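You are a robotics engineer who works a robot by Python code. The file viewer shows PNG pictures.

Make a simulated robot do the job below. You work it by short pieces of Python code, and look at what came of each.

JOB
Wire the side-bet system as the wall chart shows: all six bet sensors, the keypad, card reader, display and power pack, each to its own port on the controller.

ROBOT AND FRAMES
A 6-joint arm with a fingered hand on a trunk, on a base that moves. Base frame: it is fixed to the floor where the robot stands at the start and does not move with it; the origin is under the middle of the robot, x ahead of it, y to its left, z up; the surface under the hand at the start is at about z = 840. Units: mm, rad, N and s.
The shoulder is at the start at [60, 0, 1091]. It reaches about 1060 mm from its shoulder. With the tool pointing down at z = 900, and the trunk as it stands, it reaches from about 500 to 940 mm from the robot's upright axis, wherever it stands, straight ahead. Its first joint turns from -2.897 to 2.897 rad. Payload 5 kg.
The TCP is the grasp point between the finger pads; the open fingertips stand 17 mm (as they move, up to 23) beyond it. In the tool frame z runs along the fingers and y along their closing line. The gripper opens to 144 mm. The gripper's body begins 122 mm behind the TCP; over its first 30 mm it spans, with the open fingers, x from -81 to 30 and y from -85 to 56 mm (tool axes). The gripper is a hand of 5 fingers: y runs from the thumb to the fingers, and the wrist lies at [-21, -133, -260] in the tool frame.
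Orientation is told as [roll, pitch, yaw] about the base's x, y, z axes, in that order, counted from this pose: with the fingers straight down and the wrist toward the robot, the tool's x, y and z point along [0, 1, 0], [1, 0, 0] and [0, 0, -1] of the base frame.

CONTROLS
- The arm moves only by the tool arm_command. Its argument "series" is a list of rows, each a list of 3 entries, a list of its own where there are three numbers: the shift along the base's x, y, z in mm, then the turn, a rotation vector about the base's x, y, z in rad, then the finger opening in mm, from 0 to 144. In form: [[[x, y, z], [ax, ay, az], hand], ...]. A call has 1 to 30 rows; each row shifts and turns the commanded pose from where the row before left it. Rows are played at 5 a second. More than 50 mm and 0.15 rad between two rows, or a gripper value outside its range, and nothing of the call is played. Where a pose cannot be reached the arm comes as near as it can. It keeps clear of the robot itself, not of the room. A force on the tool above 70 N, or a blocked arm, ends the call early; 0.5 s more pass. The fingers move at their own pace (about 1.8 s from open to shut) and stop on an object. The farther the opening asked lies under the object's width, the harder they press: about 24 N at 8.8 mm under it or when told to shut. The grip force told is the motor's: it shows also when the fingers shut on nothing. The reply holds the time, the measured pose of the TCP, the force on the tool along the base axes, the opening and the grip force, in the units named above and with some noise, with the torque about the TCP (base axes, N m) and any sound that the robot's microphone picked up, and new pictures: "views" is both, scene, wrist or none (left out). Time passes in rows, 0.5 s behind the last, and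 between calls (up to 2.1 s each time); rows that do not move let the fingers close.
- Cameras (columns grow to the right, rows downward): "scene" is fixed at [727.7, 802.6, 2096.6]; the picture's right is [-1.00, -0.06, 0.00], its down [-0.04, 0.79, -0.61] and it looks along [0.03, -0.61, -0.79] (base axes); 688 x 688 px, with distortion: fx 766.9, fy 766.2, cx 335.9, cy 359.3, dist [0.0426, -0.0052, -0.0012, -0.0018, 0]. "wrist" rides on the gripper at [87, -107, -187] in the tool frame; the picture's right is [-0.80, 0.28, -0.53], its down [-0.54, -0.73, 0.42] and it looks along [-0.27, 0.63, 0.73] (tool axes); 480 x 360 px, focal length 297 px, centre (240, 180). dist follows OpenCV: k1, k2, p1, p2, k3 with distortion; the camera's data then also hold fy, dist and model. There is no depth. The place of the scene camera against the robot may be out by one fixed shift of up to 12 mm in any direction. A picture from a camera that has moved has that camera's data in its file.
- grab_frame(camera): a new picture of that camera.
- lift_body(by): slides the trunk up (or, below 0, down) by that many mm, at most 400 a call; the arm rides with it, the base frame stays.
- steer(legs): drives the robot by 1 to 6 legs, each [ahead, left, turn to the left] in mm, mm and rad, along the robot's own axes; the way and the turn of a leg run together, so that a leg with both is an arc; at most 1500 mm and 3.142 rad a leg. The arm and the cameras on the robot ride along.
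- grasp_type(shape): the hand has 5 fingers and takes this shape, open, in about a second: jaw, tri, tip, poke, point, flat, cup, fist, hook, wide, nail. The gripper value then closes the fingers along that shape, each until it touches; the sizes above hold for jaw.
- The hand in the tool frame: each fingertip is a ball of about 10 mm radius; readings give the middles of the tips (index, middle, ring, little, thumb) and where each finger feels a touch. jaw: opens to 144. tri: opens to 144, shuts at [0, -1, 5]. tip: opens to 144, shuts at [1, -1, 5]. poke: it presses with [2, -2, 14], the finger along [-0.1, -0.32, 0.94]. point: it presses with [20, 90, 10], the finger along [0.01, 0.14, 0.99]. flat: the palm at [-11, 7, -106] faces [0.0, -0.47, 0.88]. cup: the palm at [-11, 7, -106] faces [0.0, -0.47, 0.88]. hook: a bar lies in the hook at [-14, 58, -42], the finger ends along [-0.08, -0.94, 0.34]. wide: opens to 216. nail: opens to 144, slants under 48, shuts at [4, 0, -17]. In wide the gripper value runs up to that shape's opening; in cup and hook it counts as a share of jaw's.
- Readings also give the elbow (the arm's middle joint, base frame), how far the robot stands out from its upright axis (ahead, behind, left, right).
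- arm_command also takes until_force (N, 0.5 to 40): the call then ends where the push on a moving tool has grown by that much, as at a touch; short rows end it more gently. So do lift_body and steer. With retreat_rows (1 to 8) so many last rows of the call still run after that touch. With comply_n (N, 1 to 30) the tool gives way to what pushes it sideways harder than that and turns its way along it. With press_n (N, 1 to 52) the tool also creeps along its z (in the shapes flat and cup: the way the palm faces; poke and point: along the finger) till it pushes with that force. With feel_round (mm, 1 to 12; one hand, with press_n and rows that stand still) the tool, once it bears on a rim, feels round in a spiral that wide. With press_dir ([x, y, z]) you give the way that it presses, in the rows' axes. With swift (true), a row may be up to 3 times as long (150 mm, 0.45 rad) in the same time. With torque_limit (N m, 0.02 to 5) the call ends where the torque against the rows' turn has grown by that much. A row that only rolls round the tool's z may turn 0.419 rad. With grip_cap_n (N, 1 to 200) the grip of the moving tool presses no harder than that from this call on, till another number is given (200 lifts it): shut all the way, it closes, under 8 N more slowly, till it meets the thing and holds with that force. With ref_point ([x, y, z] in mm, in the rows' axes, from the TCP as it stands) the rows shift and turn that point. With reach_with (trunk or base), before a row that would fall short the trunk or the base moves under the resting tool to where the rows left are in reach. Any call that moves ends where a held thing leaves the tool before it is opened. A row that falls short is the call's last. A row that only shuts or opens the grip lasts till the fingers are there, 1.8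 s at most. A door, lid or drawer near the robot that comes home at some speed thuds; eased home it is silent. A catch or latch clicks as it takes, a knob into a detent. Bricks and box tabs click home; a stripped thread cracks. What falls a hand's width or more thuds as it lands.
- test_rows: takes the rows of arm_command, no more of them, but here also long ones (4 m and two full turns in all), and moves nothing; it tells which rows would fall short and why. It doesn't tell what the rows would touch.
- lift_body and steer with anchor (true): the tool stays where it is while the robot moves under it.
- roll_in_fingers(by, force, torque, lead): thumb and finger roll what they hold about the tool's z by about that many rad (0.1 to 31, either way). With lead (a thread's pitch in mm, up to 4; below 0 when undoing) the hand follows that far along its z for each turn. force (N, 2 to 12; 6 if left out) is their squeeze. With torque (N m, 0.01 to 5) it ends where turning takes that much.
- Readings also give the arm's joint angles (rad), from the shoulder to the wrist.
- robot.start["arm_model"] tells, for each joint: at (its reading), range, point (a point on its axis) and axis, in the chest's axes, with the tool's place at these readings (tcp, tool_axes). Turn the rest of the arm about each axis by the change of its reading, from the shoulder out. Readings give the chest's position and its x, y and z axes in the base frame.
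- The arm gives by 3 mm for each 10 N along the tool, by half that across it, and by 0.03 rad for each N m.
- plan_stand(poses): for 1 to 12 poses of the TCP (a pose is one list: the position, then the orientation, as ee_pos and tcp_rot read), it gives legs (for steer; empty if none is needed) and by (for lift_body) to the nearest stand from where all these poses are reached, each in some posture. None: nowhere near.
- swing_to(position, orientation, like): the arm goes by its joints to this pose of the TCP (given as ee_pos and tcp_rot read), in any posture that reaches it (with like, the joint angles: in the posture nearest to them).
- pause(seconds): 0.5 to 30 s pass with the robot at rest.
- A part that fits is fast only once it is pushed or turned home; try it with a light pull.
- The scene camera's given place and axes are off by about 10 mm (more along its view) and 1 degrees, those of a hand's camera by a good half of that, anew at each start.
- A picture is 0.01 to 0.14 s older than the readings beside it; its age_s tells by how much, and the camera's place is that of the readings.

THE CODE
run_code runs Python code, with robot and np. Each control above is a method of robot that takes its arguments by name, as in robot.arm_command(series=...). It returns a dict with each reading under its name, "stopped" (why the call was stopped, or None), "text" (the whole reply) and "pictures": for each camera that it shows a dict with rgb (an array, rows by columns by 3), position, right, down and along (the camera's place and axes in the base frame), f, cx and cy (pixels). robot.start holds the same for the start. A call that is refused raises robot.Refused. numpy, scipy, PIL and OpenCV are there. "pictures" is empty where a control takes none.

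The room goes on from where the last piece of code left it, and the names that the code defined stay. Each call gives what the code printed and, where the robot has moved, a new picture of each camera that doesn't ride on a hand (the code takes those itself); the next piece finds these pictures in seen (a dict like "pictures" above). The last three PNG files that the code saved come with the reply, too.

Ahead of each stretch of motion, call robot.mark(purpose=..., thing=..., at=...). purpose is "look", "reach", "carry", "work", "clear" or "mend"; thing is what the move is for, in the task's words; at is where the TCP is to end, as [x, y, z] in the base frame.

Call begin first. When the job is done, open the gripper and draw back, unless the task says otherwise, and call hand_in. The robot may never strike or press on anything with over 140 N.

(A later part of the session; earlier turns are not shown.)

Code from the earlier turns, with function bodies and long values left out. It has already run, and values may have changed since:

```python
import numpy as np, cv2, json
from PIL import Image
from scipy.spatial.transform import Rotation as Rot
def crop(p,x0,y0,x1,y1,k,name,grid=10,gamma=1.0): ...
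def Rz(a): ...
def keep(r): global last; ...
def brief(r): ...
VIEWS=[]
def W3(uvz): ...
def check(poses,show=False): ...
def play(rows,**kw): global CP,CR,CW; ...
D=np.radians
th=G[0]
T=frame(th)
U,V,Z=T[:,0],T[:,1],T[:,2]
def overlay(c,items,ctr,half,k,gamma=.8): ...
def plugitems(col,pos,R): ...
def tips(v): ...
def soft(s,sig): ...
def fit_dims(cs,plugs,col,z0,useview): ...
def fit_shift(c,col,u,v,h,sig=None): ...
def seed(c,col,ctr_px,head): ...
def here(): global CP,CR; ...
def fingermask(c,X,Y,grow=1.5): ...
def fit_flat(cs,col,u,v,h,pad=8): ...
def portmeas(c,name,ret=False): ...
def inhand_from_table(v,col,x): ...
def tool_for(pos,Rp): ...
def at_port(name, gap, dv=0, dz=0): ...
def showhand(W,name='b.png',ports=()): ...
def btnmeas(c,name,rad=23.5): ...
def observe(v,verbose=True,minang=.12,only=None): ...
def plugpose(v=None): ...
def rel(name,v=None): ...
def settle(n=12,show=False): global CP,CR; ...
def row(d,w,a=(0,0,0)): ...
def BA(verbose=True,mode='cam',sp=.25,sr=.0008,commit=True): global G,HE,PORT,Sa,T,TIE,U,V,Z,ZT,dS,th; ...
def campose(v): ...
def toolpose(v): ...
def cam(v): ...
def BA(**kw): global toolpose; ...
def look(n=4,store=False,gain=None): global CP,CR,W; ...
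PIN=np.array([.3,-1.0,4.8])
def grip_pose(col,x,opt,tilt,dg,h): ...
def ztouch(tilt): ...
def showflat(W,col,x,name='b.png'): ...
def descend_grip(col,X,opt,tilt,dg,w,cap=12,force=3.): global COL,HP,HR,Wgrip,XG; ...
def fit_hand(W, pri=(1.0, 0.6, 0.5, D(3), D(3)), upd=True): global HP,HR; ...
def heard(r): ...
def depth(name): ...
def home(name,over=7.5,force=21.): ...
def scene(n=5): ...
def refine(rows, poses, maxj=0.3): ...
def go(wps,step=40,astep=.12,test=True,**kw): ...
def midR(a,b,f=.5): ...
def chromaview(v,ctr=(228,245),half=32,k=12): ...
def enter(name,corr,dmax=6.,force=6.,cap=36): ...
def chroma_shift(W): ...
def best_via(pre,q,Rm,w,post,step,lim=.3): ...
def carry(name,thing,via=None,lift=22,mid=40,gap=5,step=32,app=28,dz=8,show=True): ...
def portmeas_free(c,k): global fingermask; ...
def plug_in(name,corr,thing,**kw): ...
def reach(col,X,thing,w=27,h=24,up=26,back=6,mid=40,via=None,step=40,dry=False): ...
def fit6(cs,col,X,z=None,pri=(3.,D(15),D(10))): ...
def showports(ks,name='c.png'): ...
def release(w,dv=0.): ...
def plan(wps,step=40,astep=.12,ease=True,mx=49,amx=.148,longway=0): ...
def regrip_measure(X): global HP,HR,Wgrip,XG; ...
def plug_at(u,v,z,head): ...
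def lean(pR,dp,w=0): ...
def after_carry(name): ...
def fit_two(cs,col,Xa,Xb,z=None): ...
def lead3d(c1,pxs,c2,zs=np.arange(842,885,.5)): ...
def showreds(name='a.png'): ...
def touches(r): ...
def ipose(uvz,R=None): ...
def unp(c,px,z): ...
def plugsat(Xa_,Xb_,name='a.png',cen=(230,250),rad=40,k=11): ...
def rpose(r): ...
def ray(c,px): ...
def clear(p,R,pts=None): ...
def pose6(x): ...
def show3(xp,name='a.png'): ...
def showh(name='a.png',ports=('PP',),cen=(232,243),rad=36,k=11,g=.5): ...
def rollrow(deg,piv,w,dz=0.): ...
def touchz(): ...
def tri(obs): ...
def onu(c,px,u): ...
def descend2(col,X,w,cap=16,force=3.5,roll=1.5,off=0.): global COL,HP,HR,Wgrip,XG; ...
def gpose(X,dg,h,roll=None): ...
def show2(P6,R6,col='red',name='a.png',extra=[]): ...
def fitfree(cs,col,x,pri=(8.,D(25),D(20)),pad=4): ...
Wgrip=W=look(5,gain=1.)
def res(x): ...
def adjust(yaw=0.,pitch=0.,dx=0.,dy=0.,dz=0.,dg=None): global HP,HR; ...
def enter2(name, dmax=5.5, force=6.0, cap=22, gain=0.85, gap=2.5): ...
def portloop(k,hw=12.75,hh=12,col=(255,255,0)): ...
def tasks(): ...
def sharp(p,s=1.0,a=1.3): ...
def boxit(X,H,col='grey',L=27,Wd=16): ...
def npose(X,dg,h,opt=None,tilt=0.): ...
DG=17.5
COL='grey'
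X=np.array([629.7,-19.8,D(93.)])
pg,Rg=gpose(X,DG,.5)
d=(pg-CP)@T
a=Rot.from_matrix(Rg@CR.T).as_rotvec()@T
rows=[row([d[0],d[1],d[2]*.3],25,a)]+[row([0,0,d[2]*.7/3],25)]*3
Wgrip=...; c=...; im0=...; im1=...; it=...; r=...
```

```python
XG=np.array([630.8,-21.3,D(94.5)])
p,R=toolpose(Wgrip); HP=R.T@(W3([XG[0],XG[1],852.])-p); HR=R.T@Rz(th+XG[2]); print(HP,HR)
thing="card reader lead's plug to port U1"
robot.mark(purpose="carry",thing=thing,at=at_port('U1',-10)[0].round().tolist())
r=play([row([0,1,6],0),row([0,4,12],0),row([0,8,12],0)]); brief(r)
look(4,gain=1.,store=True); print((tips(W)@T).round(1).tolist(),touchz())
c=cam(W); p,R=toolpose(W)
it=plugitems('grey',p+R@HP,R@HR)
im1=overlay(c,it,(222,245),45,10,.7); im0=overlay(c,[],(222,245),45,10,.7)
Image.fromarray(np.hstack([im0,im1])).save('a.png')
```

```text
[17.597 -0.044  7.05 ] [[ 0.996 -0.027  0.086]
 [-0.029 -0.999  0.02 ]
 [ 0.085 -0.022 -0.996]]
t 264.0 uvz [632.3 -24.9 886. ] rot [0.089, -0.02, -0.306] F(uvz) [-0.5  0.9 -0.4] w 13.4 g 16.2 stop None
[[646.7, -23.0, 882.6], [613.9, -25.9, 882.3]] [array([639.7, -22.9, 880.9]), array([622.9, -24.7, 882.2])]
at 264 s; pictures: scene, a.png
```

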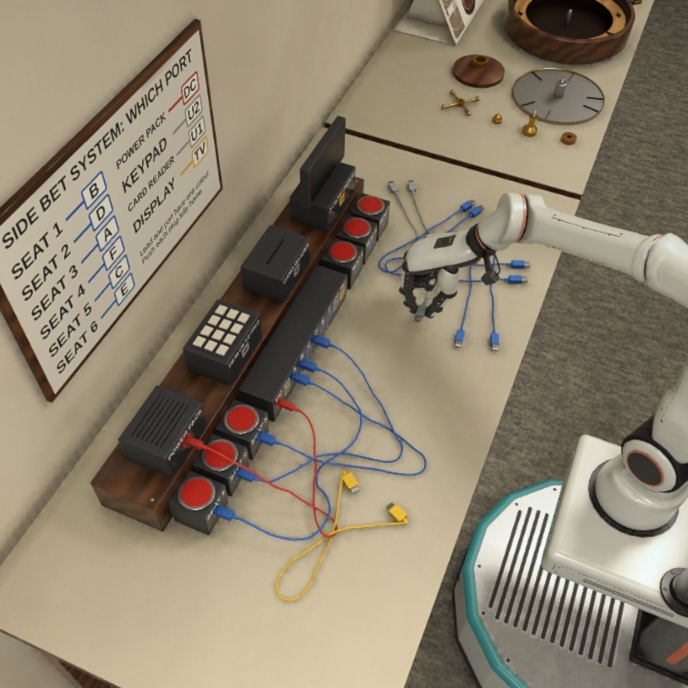

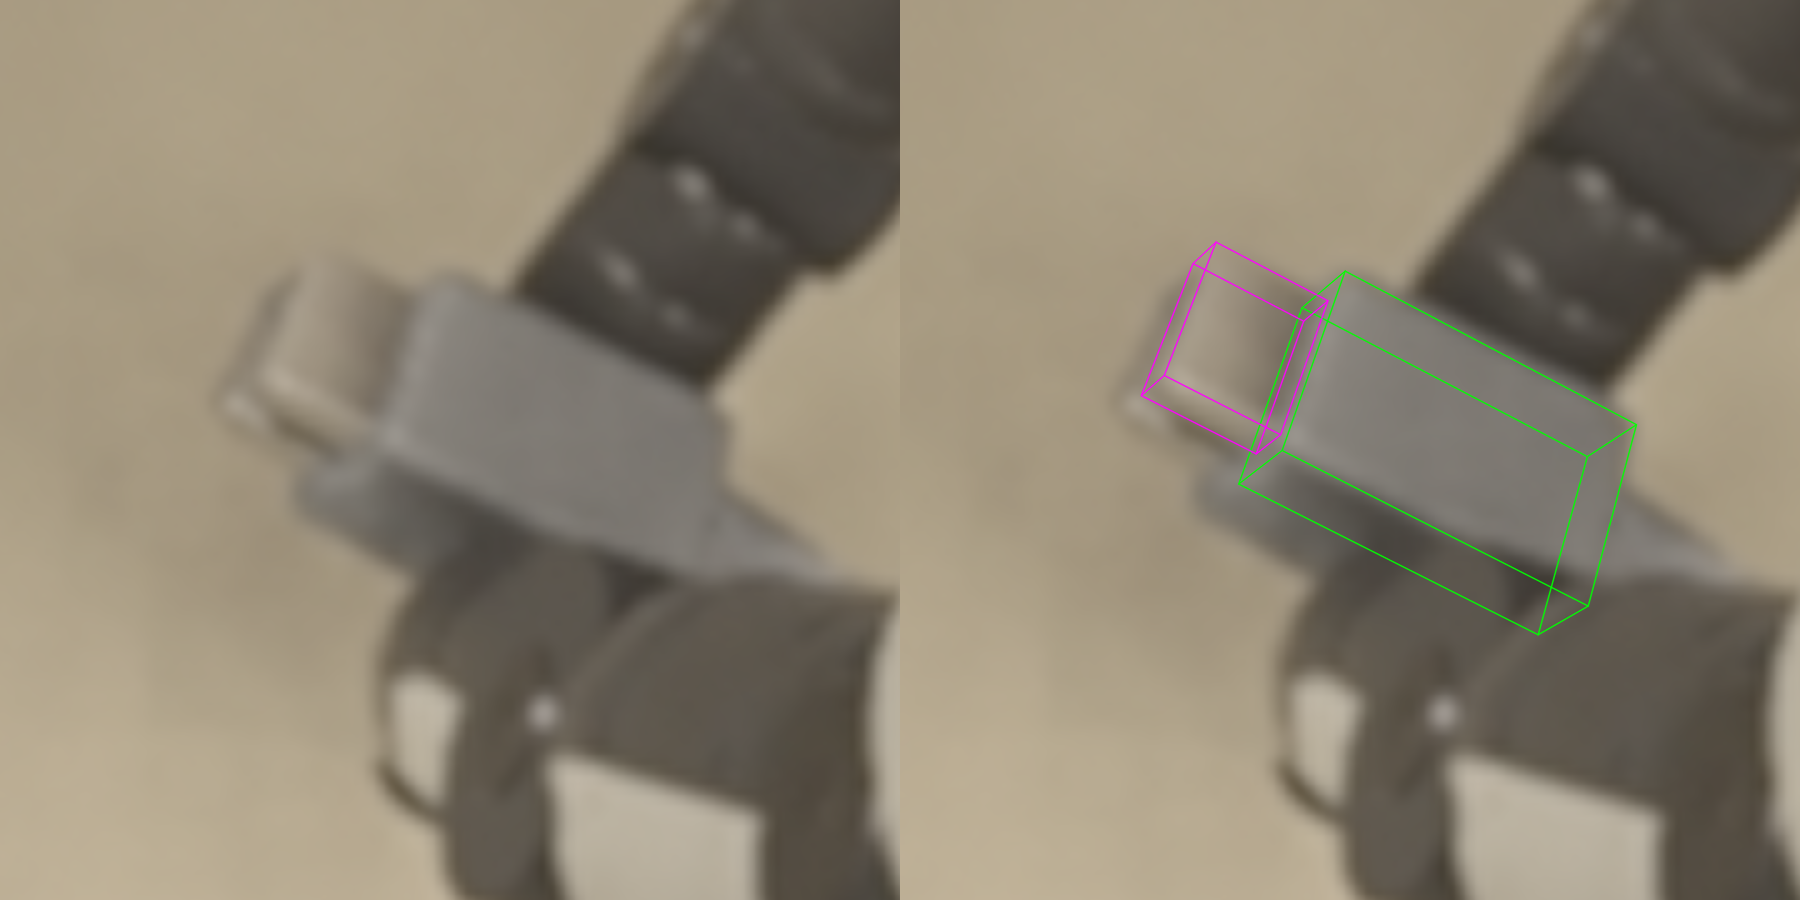

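```python
robot.mark(purpose="mend",thing="card reader lead's plug: pinch higher, off its twin",at=(CP-Z*27).round().tolist())
r=play([row([0,0,-12],0),row([0,0,-11],0)]+[row([0,0,-2.5],0)]*4,until_force=2.); brief(r)
look(1,gain=1.); print((tips(W)@T).round(1).tolist(),touchz())
r=play([row([0,0,0],21),row([0,0,856.-tips(W)[:,2].mean()],21)]); brief(r)
look(4,gain=1.,store=True); print((tips(W)@T).round(1).tolist(),touchz())
c=cam(W); p,R=toolpose(W)
X=np.array([631.,-8.3,D(94.5)])
it=plugitems('grey',W3([X[0],X[1],852.5]),Rz(th+X[2]))
im1=overlay(c,it,(222,245),45,10,.7); im0=overlay(c,[],(222,245),45,10,.7)
Image.fromarray(np.hstack([im0,im1])).save('a.png')
```

```text
t 266.8 uvz [630.8 -23.6 857.2] rot [0.093, -0.018, -0.308] F(uvz) [0.2 0.2 0.6] w 13.4 g 15.7 stop stopped in row 6: the force on the tool changed by as much as was asked; the commanded pose now lies on the row's line, as far along as the tool got
[[645.5, -21.9, 853.8], [614.2, -25.2, 853.5]] [array([638.1, -22.4, 851.9]), array([621.7, -24.4, 853.7])]
t 268.3 uvz [630.3 -24.2 860. ] rot [0.093, -0.018, -0.308] F(uvz) [ 0.  -0.3 -0.3] w 19.8 g 0.1 stop None
[[649.8, -22.8, 853.6], [609.6, -25.1, 855.0]] []
at 268 s; pictures: scene, a.png
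```

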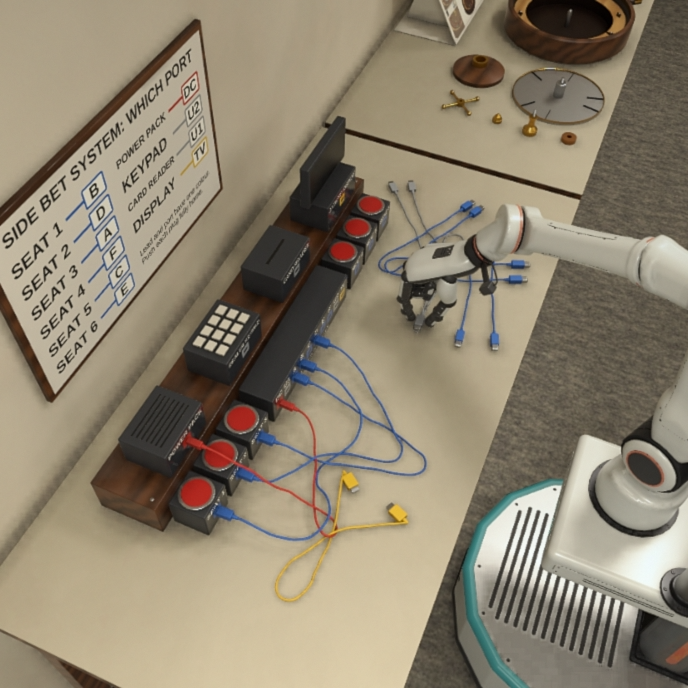

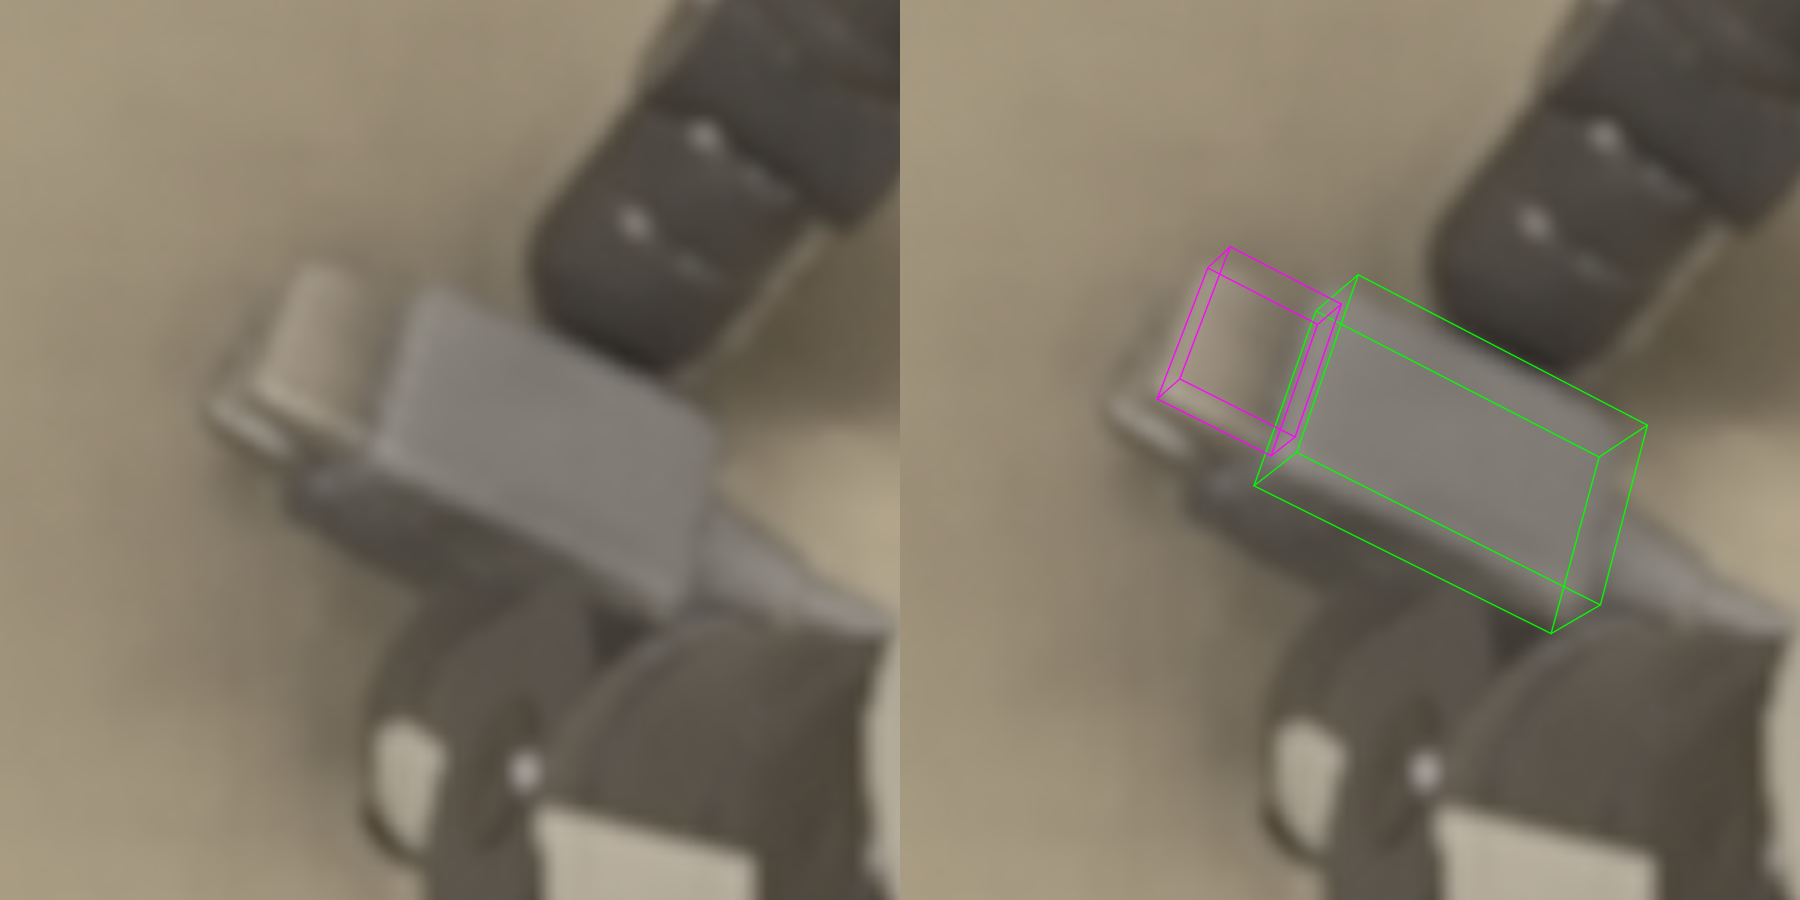

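```python
r=play([row([0,0,0],0)]*2,grip_cap_n=14); brief(r)
Wgrip=look(4,gain=1.); print((tips(W)@T).round(1).tolist(),touchz())
XG=np.array([630.0,-6.8,D(94.5)])
p,R=toolpose(Wgrip); HP=R.T@(W3([XG[0],XG[1],852.5])-p); HR=R.T@Rz(th+XG[2]); print(HP)
def hview(ctr=(222,245),half=45,k=10,g=.7,ports=(),v=None):
    v=v or W; c=cam(v); p,R=toolpose(v); it=plugitems(COL,p+R@HP,R@HR)
    for n in ports: it.append(('loop',np.array([PORT[n]+a*V*12.75+b*Z*12 for a,b in((-1,-1),(1,-1),(1,1),(-1,1))]),(255,255,0)))
    return np.hstack([overlay(c,[],ctr,half,k,g),overlay(c,it,ctr,half,k,g)])
i0=hview(half=40,k=10)
robot.mark(purpose="carry",thing=thing,at=at_port('U1',-10)[0].round().tolist())
r=play([row([0,1,6],0),row([0,4,12],0)]); brief(r)
look(4,gain=1.,store=True); print((tips(W)@T).round(1).tolist(),touchz())
Image.fromarray(np.vstack([i0,hview(half=40,k=10)])).save('a.png')
```

```text
t 269.6 uvz [630.4 -24.2 859.8] rot [0.093, -0.018, -0.308] F(uvz) [-0.3 -0.1  0.2] w 10.7 g 13.8 stop None
[[645.4, -22.1, 854.1], [613.7, -25.4, 854.8]] [array([638.2, -22.1, 853.4]), array([621.3, -23.9, 854.2])]
[17.362  0.289  8.616]
t 270.4 uvz [632.5 -20.  877.8] rot [0.091, -0.018, -0.309] F(uvz) [-0.1  0.4  0.4] w 10.7 g 14.0 stop None
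[[646.4, -17.6, 872.4], [614.7, -20.8, 873.1]] [array([639.2, -18.5, 871.8]), array([622.3, -20. , 872.1])]
at 270 s; pictures: scene, a.png
```

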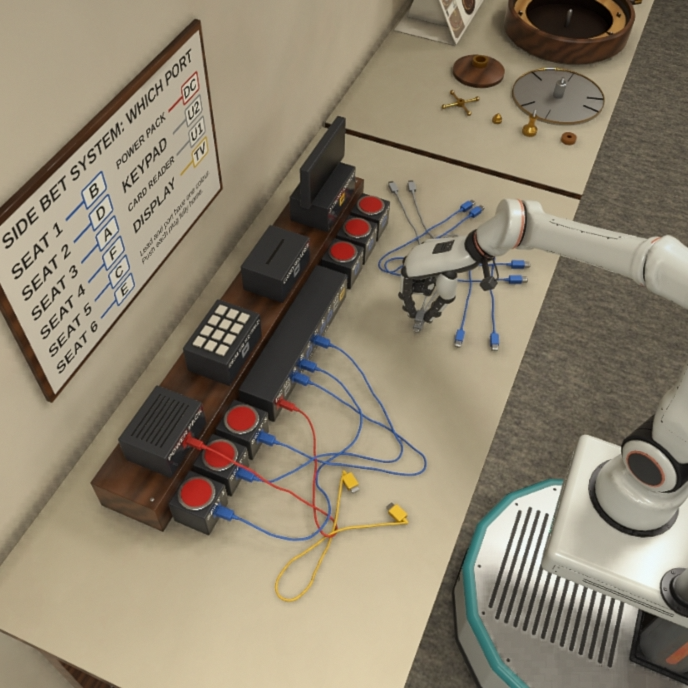

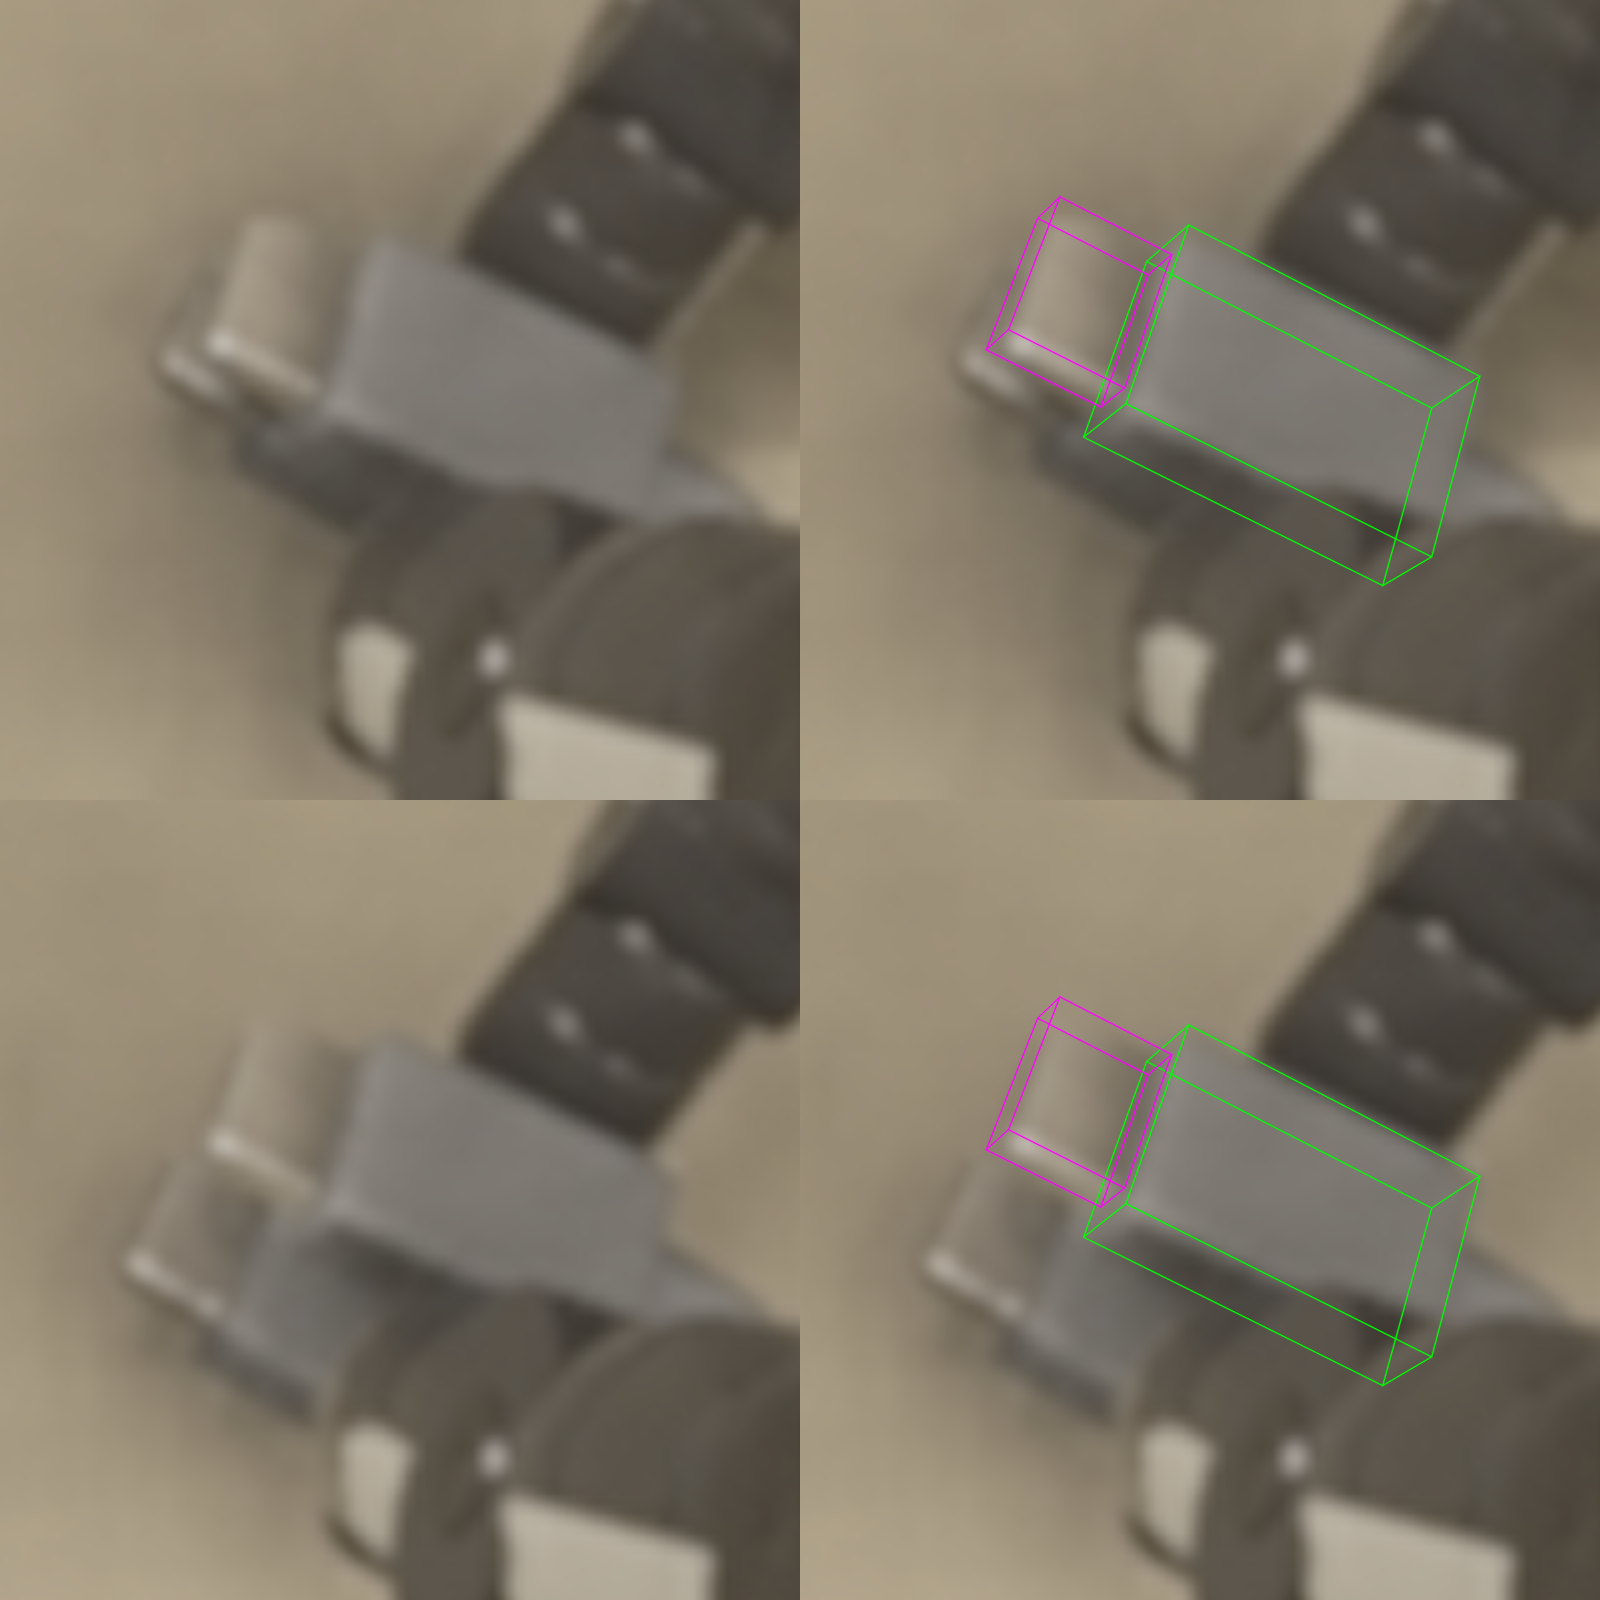

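```python
adjust(dy=.4,dz=-.2)
pe,Re=at_port('U1',5); pm,Rm=at_port('U1',28,dz=10)
print(pe@T,pm@T,clear(*at_port('U1',-10)))
q=W3([660,120,918])
wp=best_via([(CP+Z*14+V*12,CR,0)],q,midR(CR,Re),0,[(pm+Z*22-U*14-V*14,Rm,0),(pm,Rm,0),(pe,Re,0)],32,.36)
rows,poses=refine(*plan(wp,32,.12)); print(len(rows)); print(check(poses,True)[:2]); print([clear(*p)[0] for p in poses])
print(np.round([p[0]@T for p in poses]))
```

```text
[766.558 260.068 880.69 ] [743.558 260.068 890.69 ] (np.float64(7.3), 'low', 14)
via (20, 10, 6) jump 0.35 end q [-0.43  0.67  0.    1.04 -1.32  2.05  1.39]
22
[[ 0.46 -0.06  2.    0.37  0.83 -1.05]
 [ 0.41 -0.08  2.    0.31  0.82 -0.94]
 [ 0.34 -0.11  2.    0.2   0.78 -0.73]
 [ 0.3  -0.12  2.    0.12  0.76 -0.58]
 [ 0.26 -0.13  2.    0.02  0.75 -0.43]
 [ 0.21 -0.13  1.99 -0.09  0.75 -0.25]
 [ 0.17 -0.12  1.98 -0.21  0.76 -0.08]
 [ 0.12 -0.12  1.96 -0.34  0.79  0.09]
 [ 0.07 -0.1   1.94 -0.45  0.84  0.25]
 [-0.01 -0.06  1.89 -0.64  0.95  0.5 ]
 [-0.08 -0.01  1.83 -0.77  1.07  0.69]
 [-0.14  0.04  1.77 -0.87  1.19  0.83]
 [-0.2   0.09  1.72 -0.95  1.3   0.96]
 [-0.25  0.14  1.66 -1.02  1.43  1.09]
 [-0.3   0.21  1.58 -1.09  1.56  1.2 ]
 [-0.35  0.28  1.5  -1.16  1.7   1.29]
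 [-0.38  0.35  1.41 -1.21  1.83  1.36]
 [-0.41  0.43  1.32 -1.26  1.94  1.39]
 [-0.43  0.49  1.23 -1.3   2.02  1.4 ]
 [-0.44  0.55  1.17 -1.31  2.05  1.4 ]
 [-0.44  0.63  1.1  -1.31  2.04  1.41]
 [-0.43  0.67  1.04 -1.32  2.05  1.39]]
(np.float64(9.581624289778399e-05), np.float64(0.25763677715164596))
[np.float64(105.5), np.float64(105.1), np.float64(103.6), np.float64(102.6), np.float64(101.7), np.float64(100.6), np.float64(99.8), np.float64(98.8), np.float64(98.1), np.float64(94.3), np.float64(90.9), np.float64(88.1), np.float64(86.7), np.float64(86.8), np.float64(87.6), np.float64(88.1), np.float64(87.2), np.float64(81.6), np.float64(70.6), np.float64(57.4), np.float64(36.8), np.float64(22.3)]
[[631. -11. 890.]
 [634.   6. 899.]
 [638.  23. 907.]
 [641.  32. 910.]
 [644.  40. 914.]
 [648.  48. 916.]
 [651.  56. 919.]
 [655.  65. 921.]
 [659.  73. 923.]
 [666.  89. 926.]
 [674. 105. 928.]
 [681. 122. 928.]
 [686. 138. 928.]
 [692. 155. 927.]
 [697. 173. 926.]
 [702. 190. 924.]
 [708. 206. 922.]
 [715. 222. 919.]
 [724. 238. 915.]
 [734. 252. 906.]
 [752. 262. 886.]
 [767. 260. 881.]]
at 270 s; pictures: none, as the robot has not moved
```

```python
robot.mark(purpose="carry",thing=thing,at=at_port('U1',-10)[0].round().tolist())
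r=go(wp,32,until_force=None) if False else go(wp,32)
print(r.get('touch'))
look(store=True); print('err',((toolpose(W)[0]-CP)@T).round(1)); e=rel('U1',W); observe(W)
Image.fromarray(hview(ctr=(215,235),half=50,k=9,ports=['U1'])).save('b.png'); crop(W,0,0,480,360,3,'a.png',20,.7);
```

```text
t 275.1 uvz [767.7 263.3 880.3] rot [0.086, -0.017, -1.95] F(uvz) [-6.1 -0.6  0.9] w 8.3 g 14.1 stop None
[[0.8, 11.2, 4.7], None, None, None, [0.5, -13.7, 4.7]]
err [ 1.3  2.6 -0.8]
tip-port uvz [-3.73  2.86 -1.  ] roll,pitch,yaw [0.17 0.38 0.46]
KP [0.5 0.3 1.4] 0.10
at 276 s; pictures: scene, b.png, a.png
```

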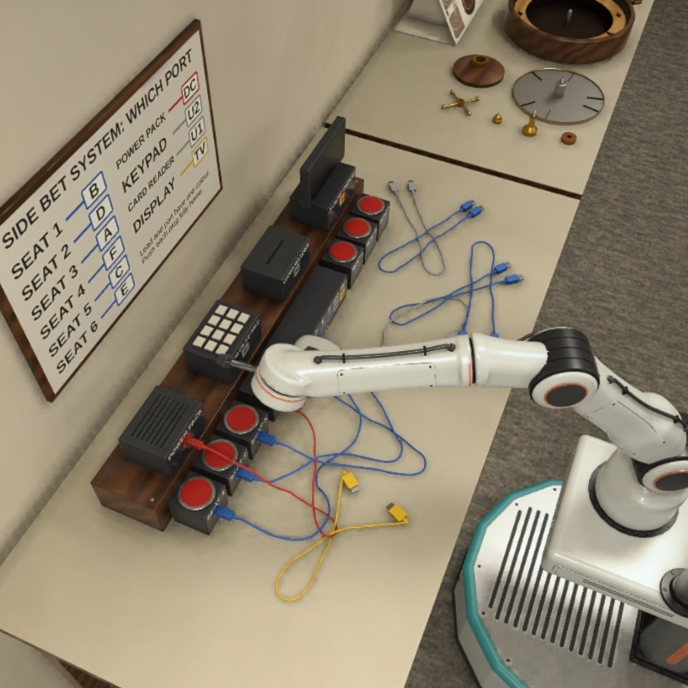

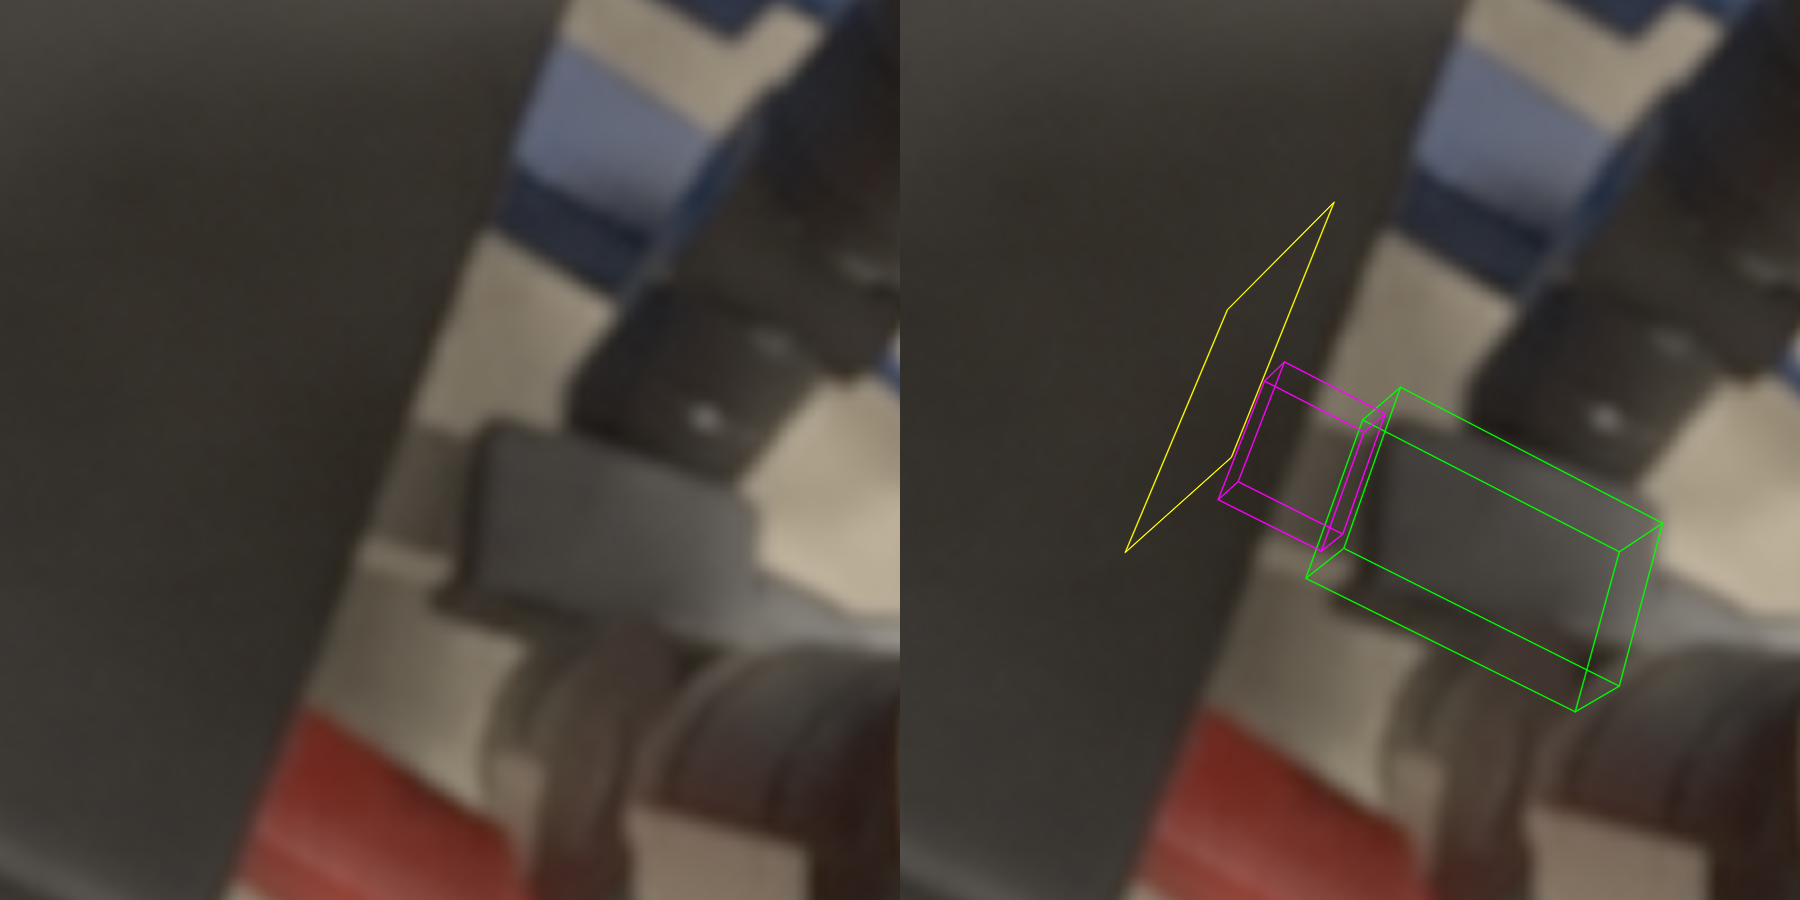

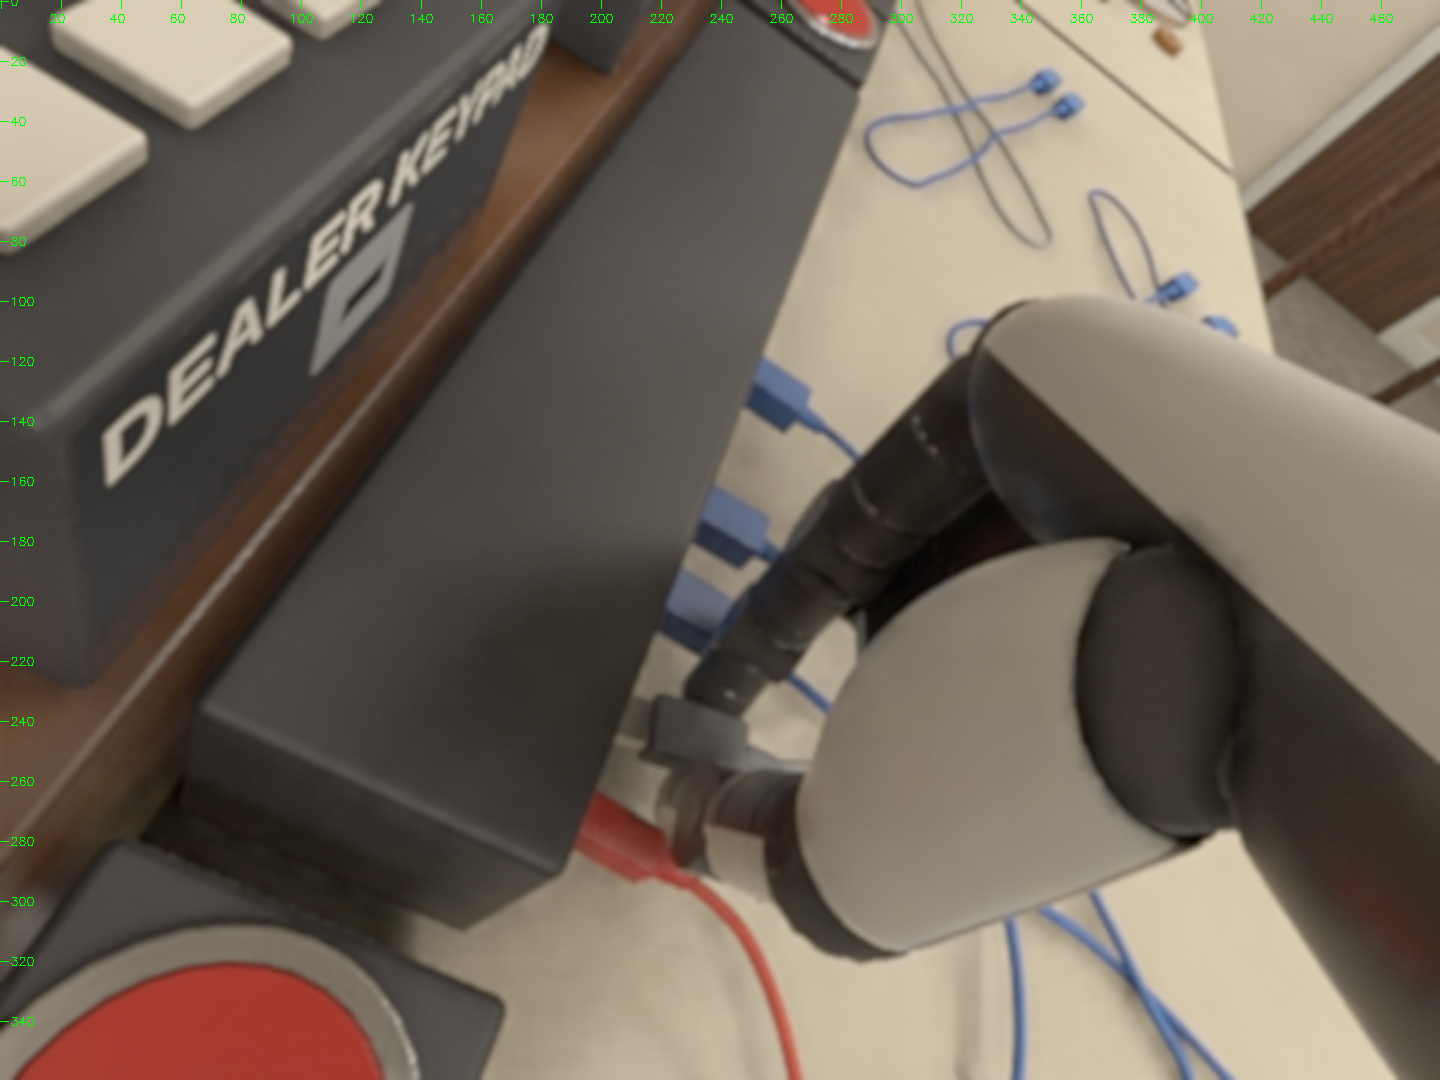

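```python
print(last['fingertips'][0],last['fingertips'][4],W['read']['touch'],W['read']['wrist_force'],(tips(W)@T).round(1).tolist())
look(1,gain=1.)
robot.mark(purpose="mend",thing=thing,at=at_port('U1',10)[0].round().tolist())
r=play([row([-4,-1.5,1],0),row([-3,-1.2,2],0)]); brief(r)
look(4,store=True,gain=1.); print(W['read']['fingertips'][0],W['read']['fingertips'][4],W['read']['touch'],(tips(W)@T).round(1).tolist()); e=rel('U1',W)
Image.fromarray(hview(ctr=(215,238),half=50,k=9,ports=['U1'],g=.55)).save('b.png')
```

```text
[1.5, 14.2, 6.3] [-1.6, -17.0, 4.3] [[0.8, 11.2, 4.7], None, None, None, [0.5, -13.7, 4.7]] [-5.9, 1.5, 0.9] [[769.6, 248.3, 873.9], [767.0, 279.6, 875.2]]
t 276.3 uvz [760.3 259.4 882. ] rot [0.092, -0.015, -1.949] F(uvz) [ 0.4 -0.7 -1.6] w 8.4 g 13.7 stop None
[1.5, 14.2, 6.3] [2.2, -17.6, 4.9] [[2.1, 7.8, 6.2], None, None, None, [1.5, -9.5, 4.8]] [[762.5, 245.0, 876.1], [763.7, 276.8, 877.1]]
tip-port uvz [-10.85  -0.52   1.26] roll,pitch,yaw [0.22 0.09 0.49]
at 277 s; pictures: scene, b.png
```

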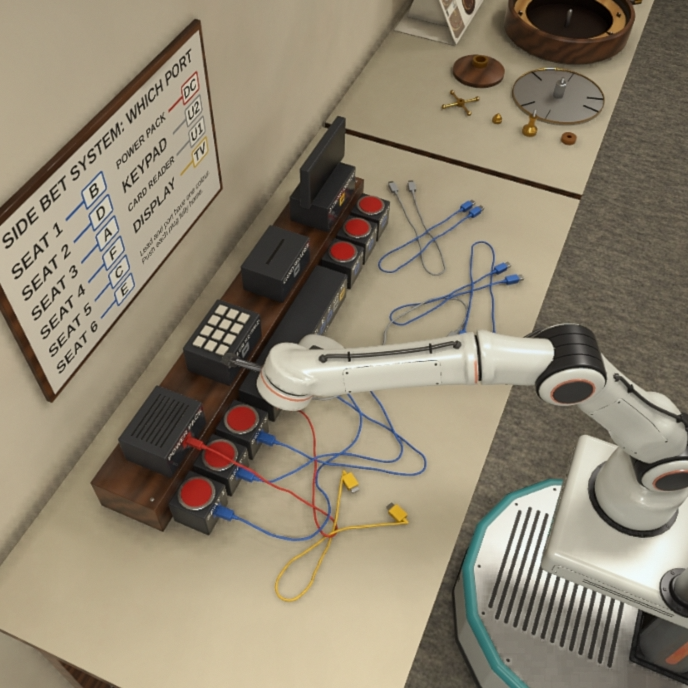

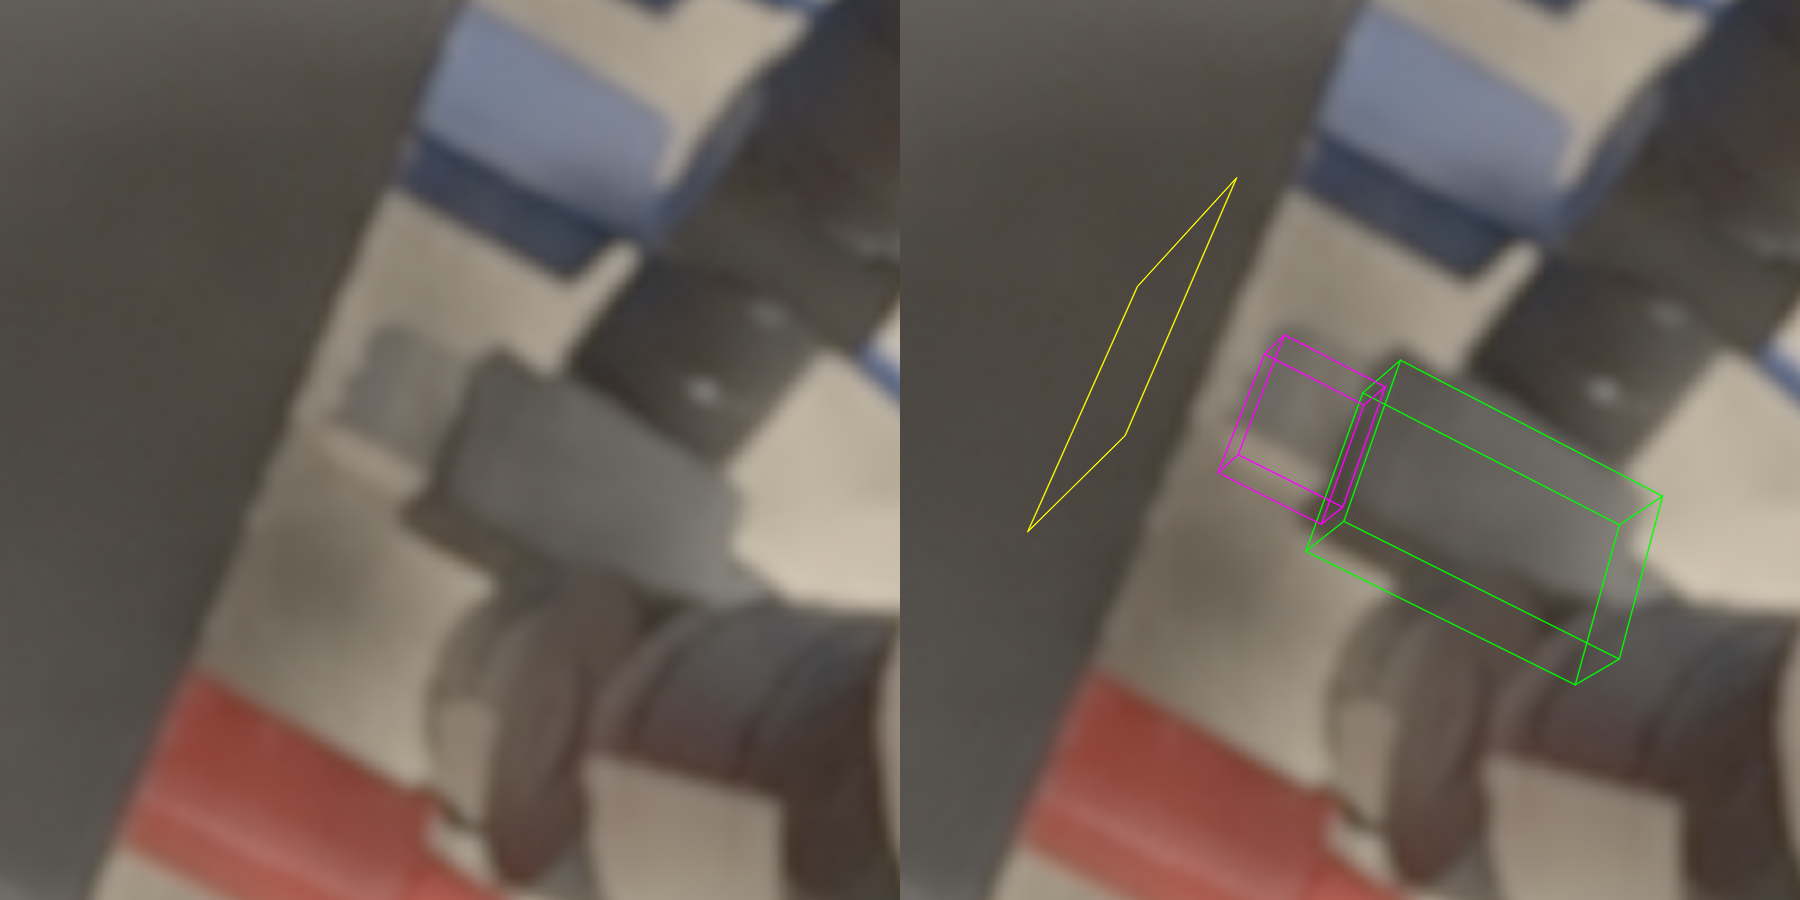

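```python
look(12)
def bigview(v,ctr,half,k,g=.6,it=None,ch=False):
    c=dict(cam(v))
    if ch:
        f=c['f32']; x=(f[...,2]+4)/(f[...,0]+4); x=(x-.7)/.4*255; c['f32']=np.repeat(x[...,None],3,2).astype(np.float32); g=1.
    im=overlay(c,it or [],ctr,half,k,g); x0,y0=int(ctr[0]-half),int(ctr[1]-half)
    for x in range((x0+4)//5*5,x0+2*half,5):
        X=int((x-x0+.5)*k); cv2.line(im,(X,0),(X,8),(0,255,0),1); cv2.putText(im,str(x),(X-12,22),0,.4,(0,255,0),1)
    for y in range((y0+4)//5*5,y0+2*half,5):
        Y=int((y-y0+.5)*k); cv2.line(im,(0,Y),(8,Y),(0,255,0),1); cv2.putText(im,str(y),(10,Y+4),0,.4,(0,255,0),1)
    return im
p,R=toolpose(W); it=plugitems(COL,p+R@HP,R@HR)
Vl=[v for v in VIEWS if abs(v['read']['time']-270.4)<1.][-1]
Image.fromarray(np.vstack([np.hstack([bigview(v,(225,240),30,15),bigview(v,(225,240),30,15,ch=True)]) for v in (Vl,W)])).save('a.png')
```

```text
at 277 s; pictures: a.png
```

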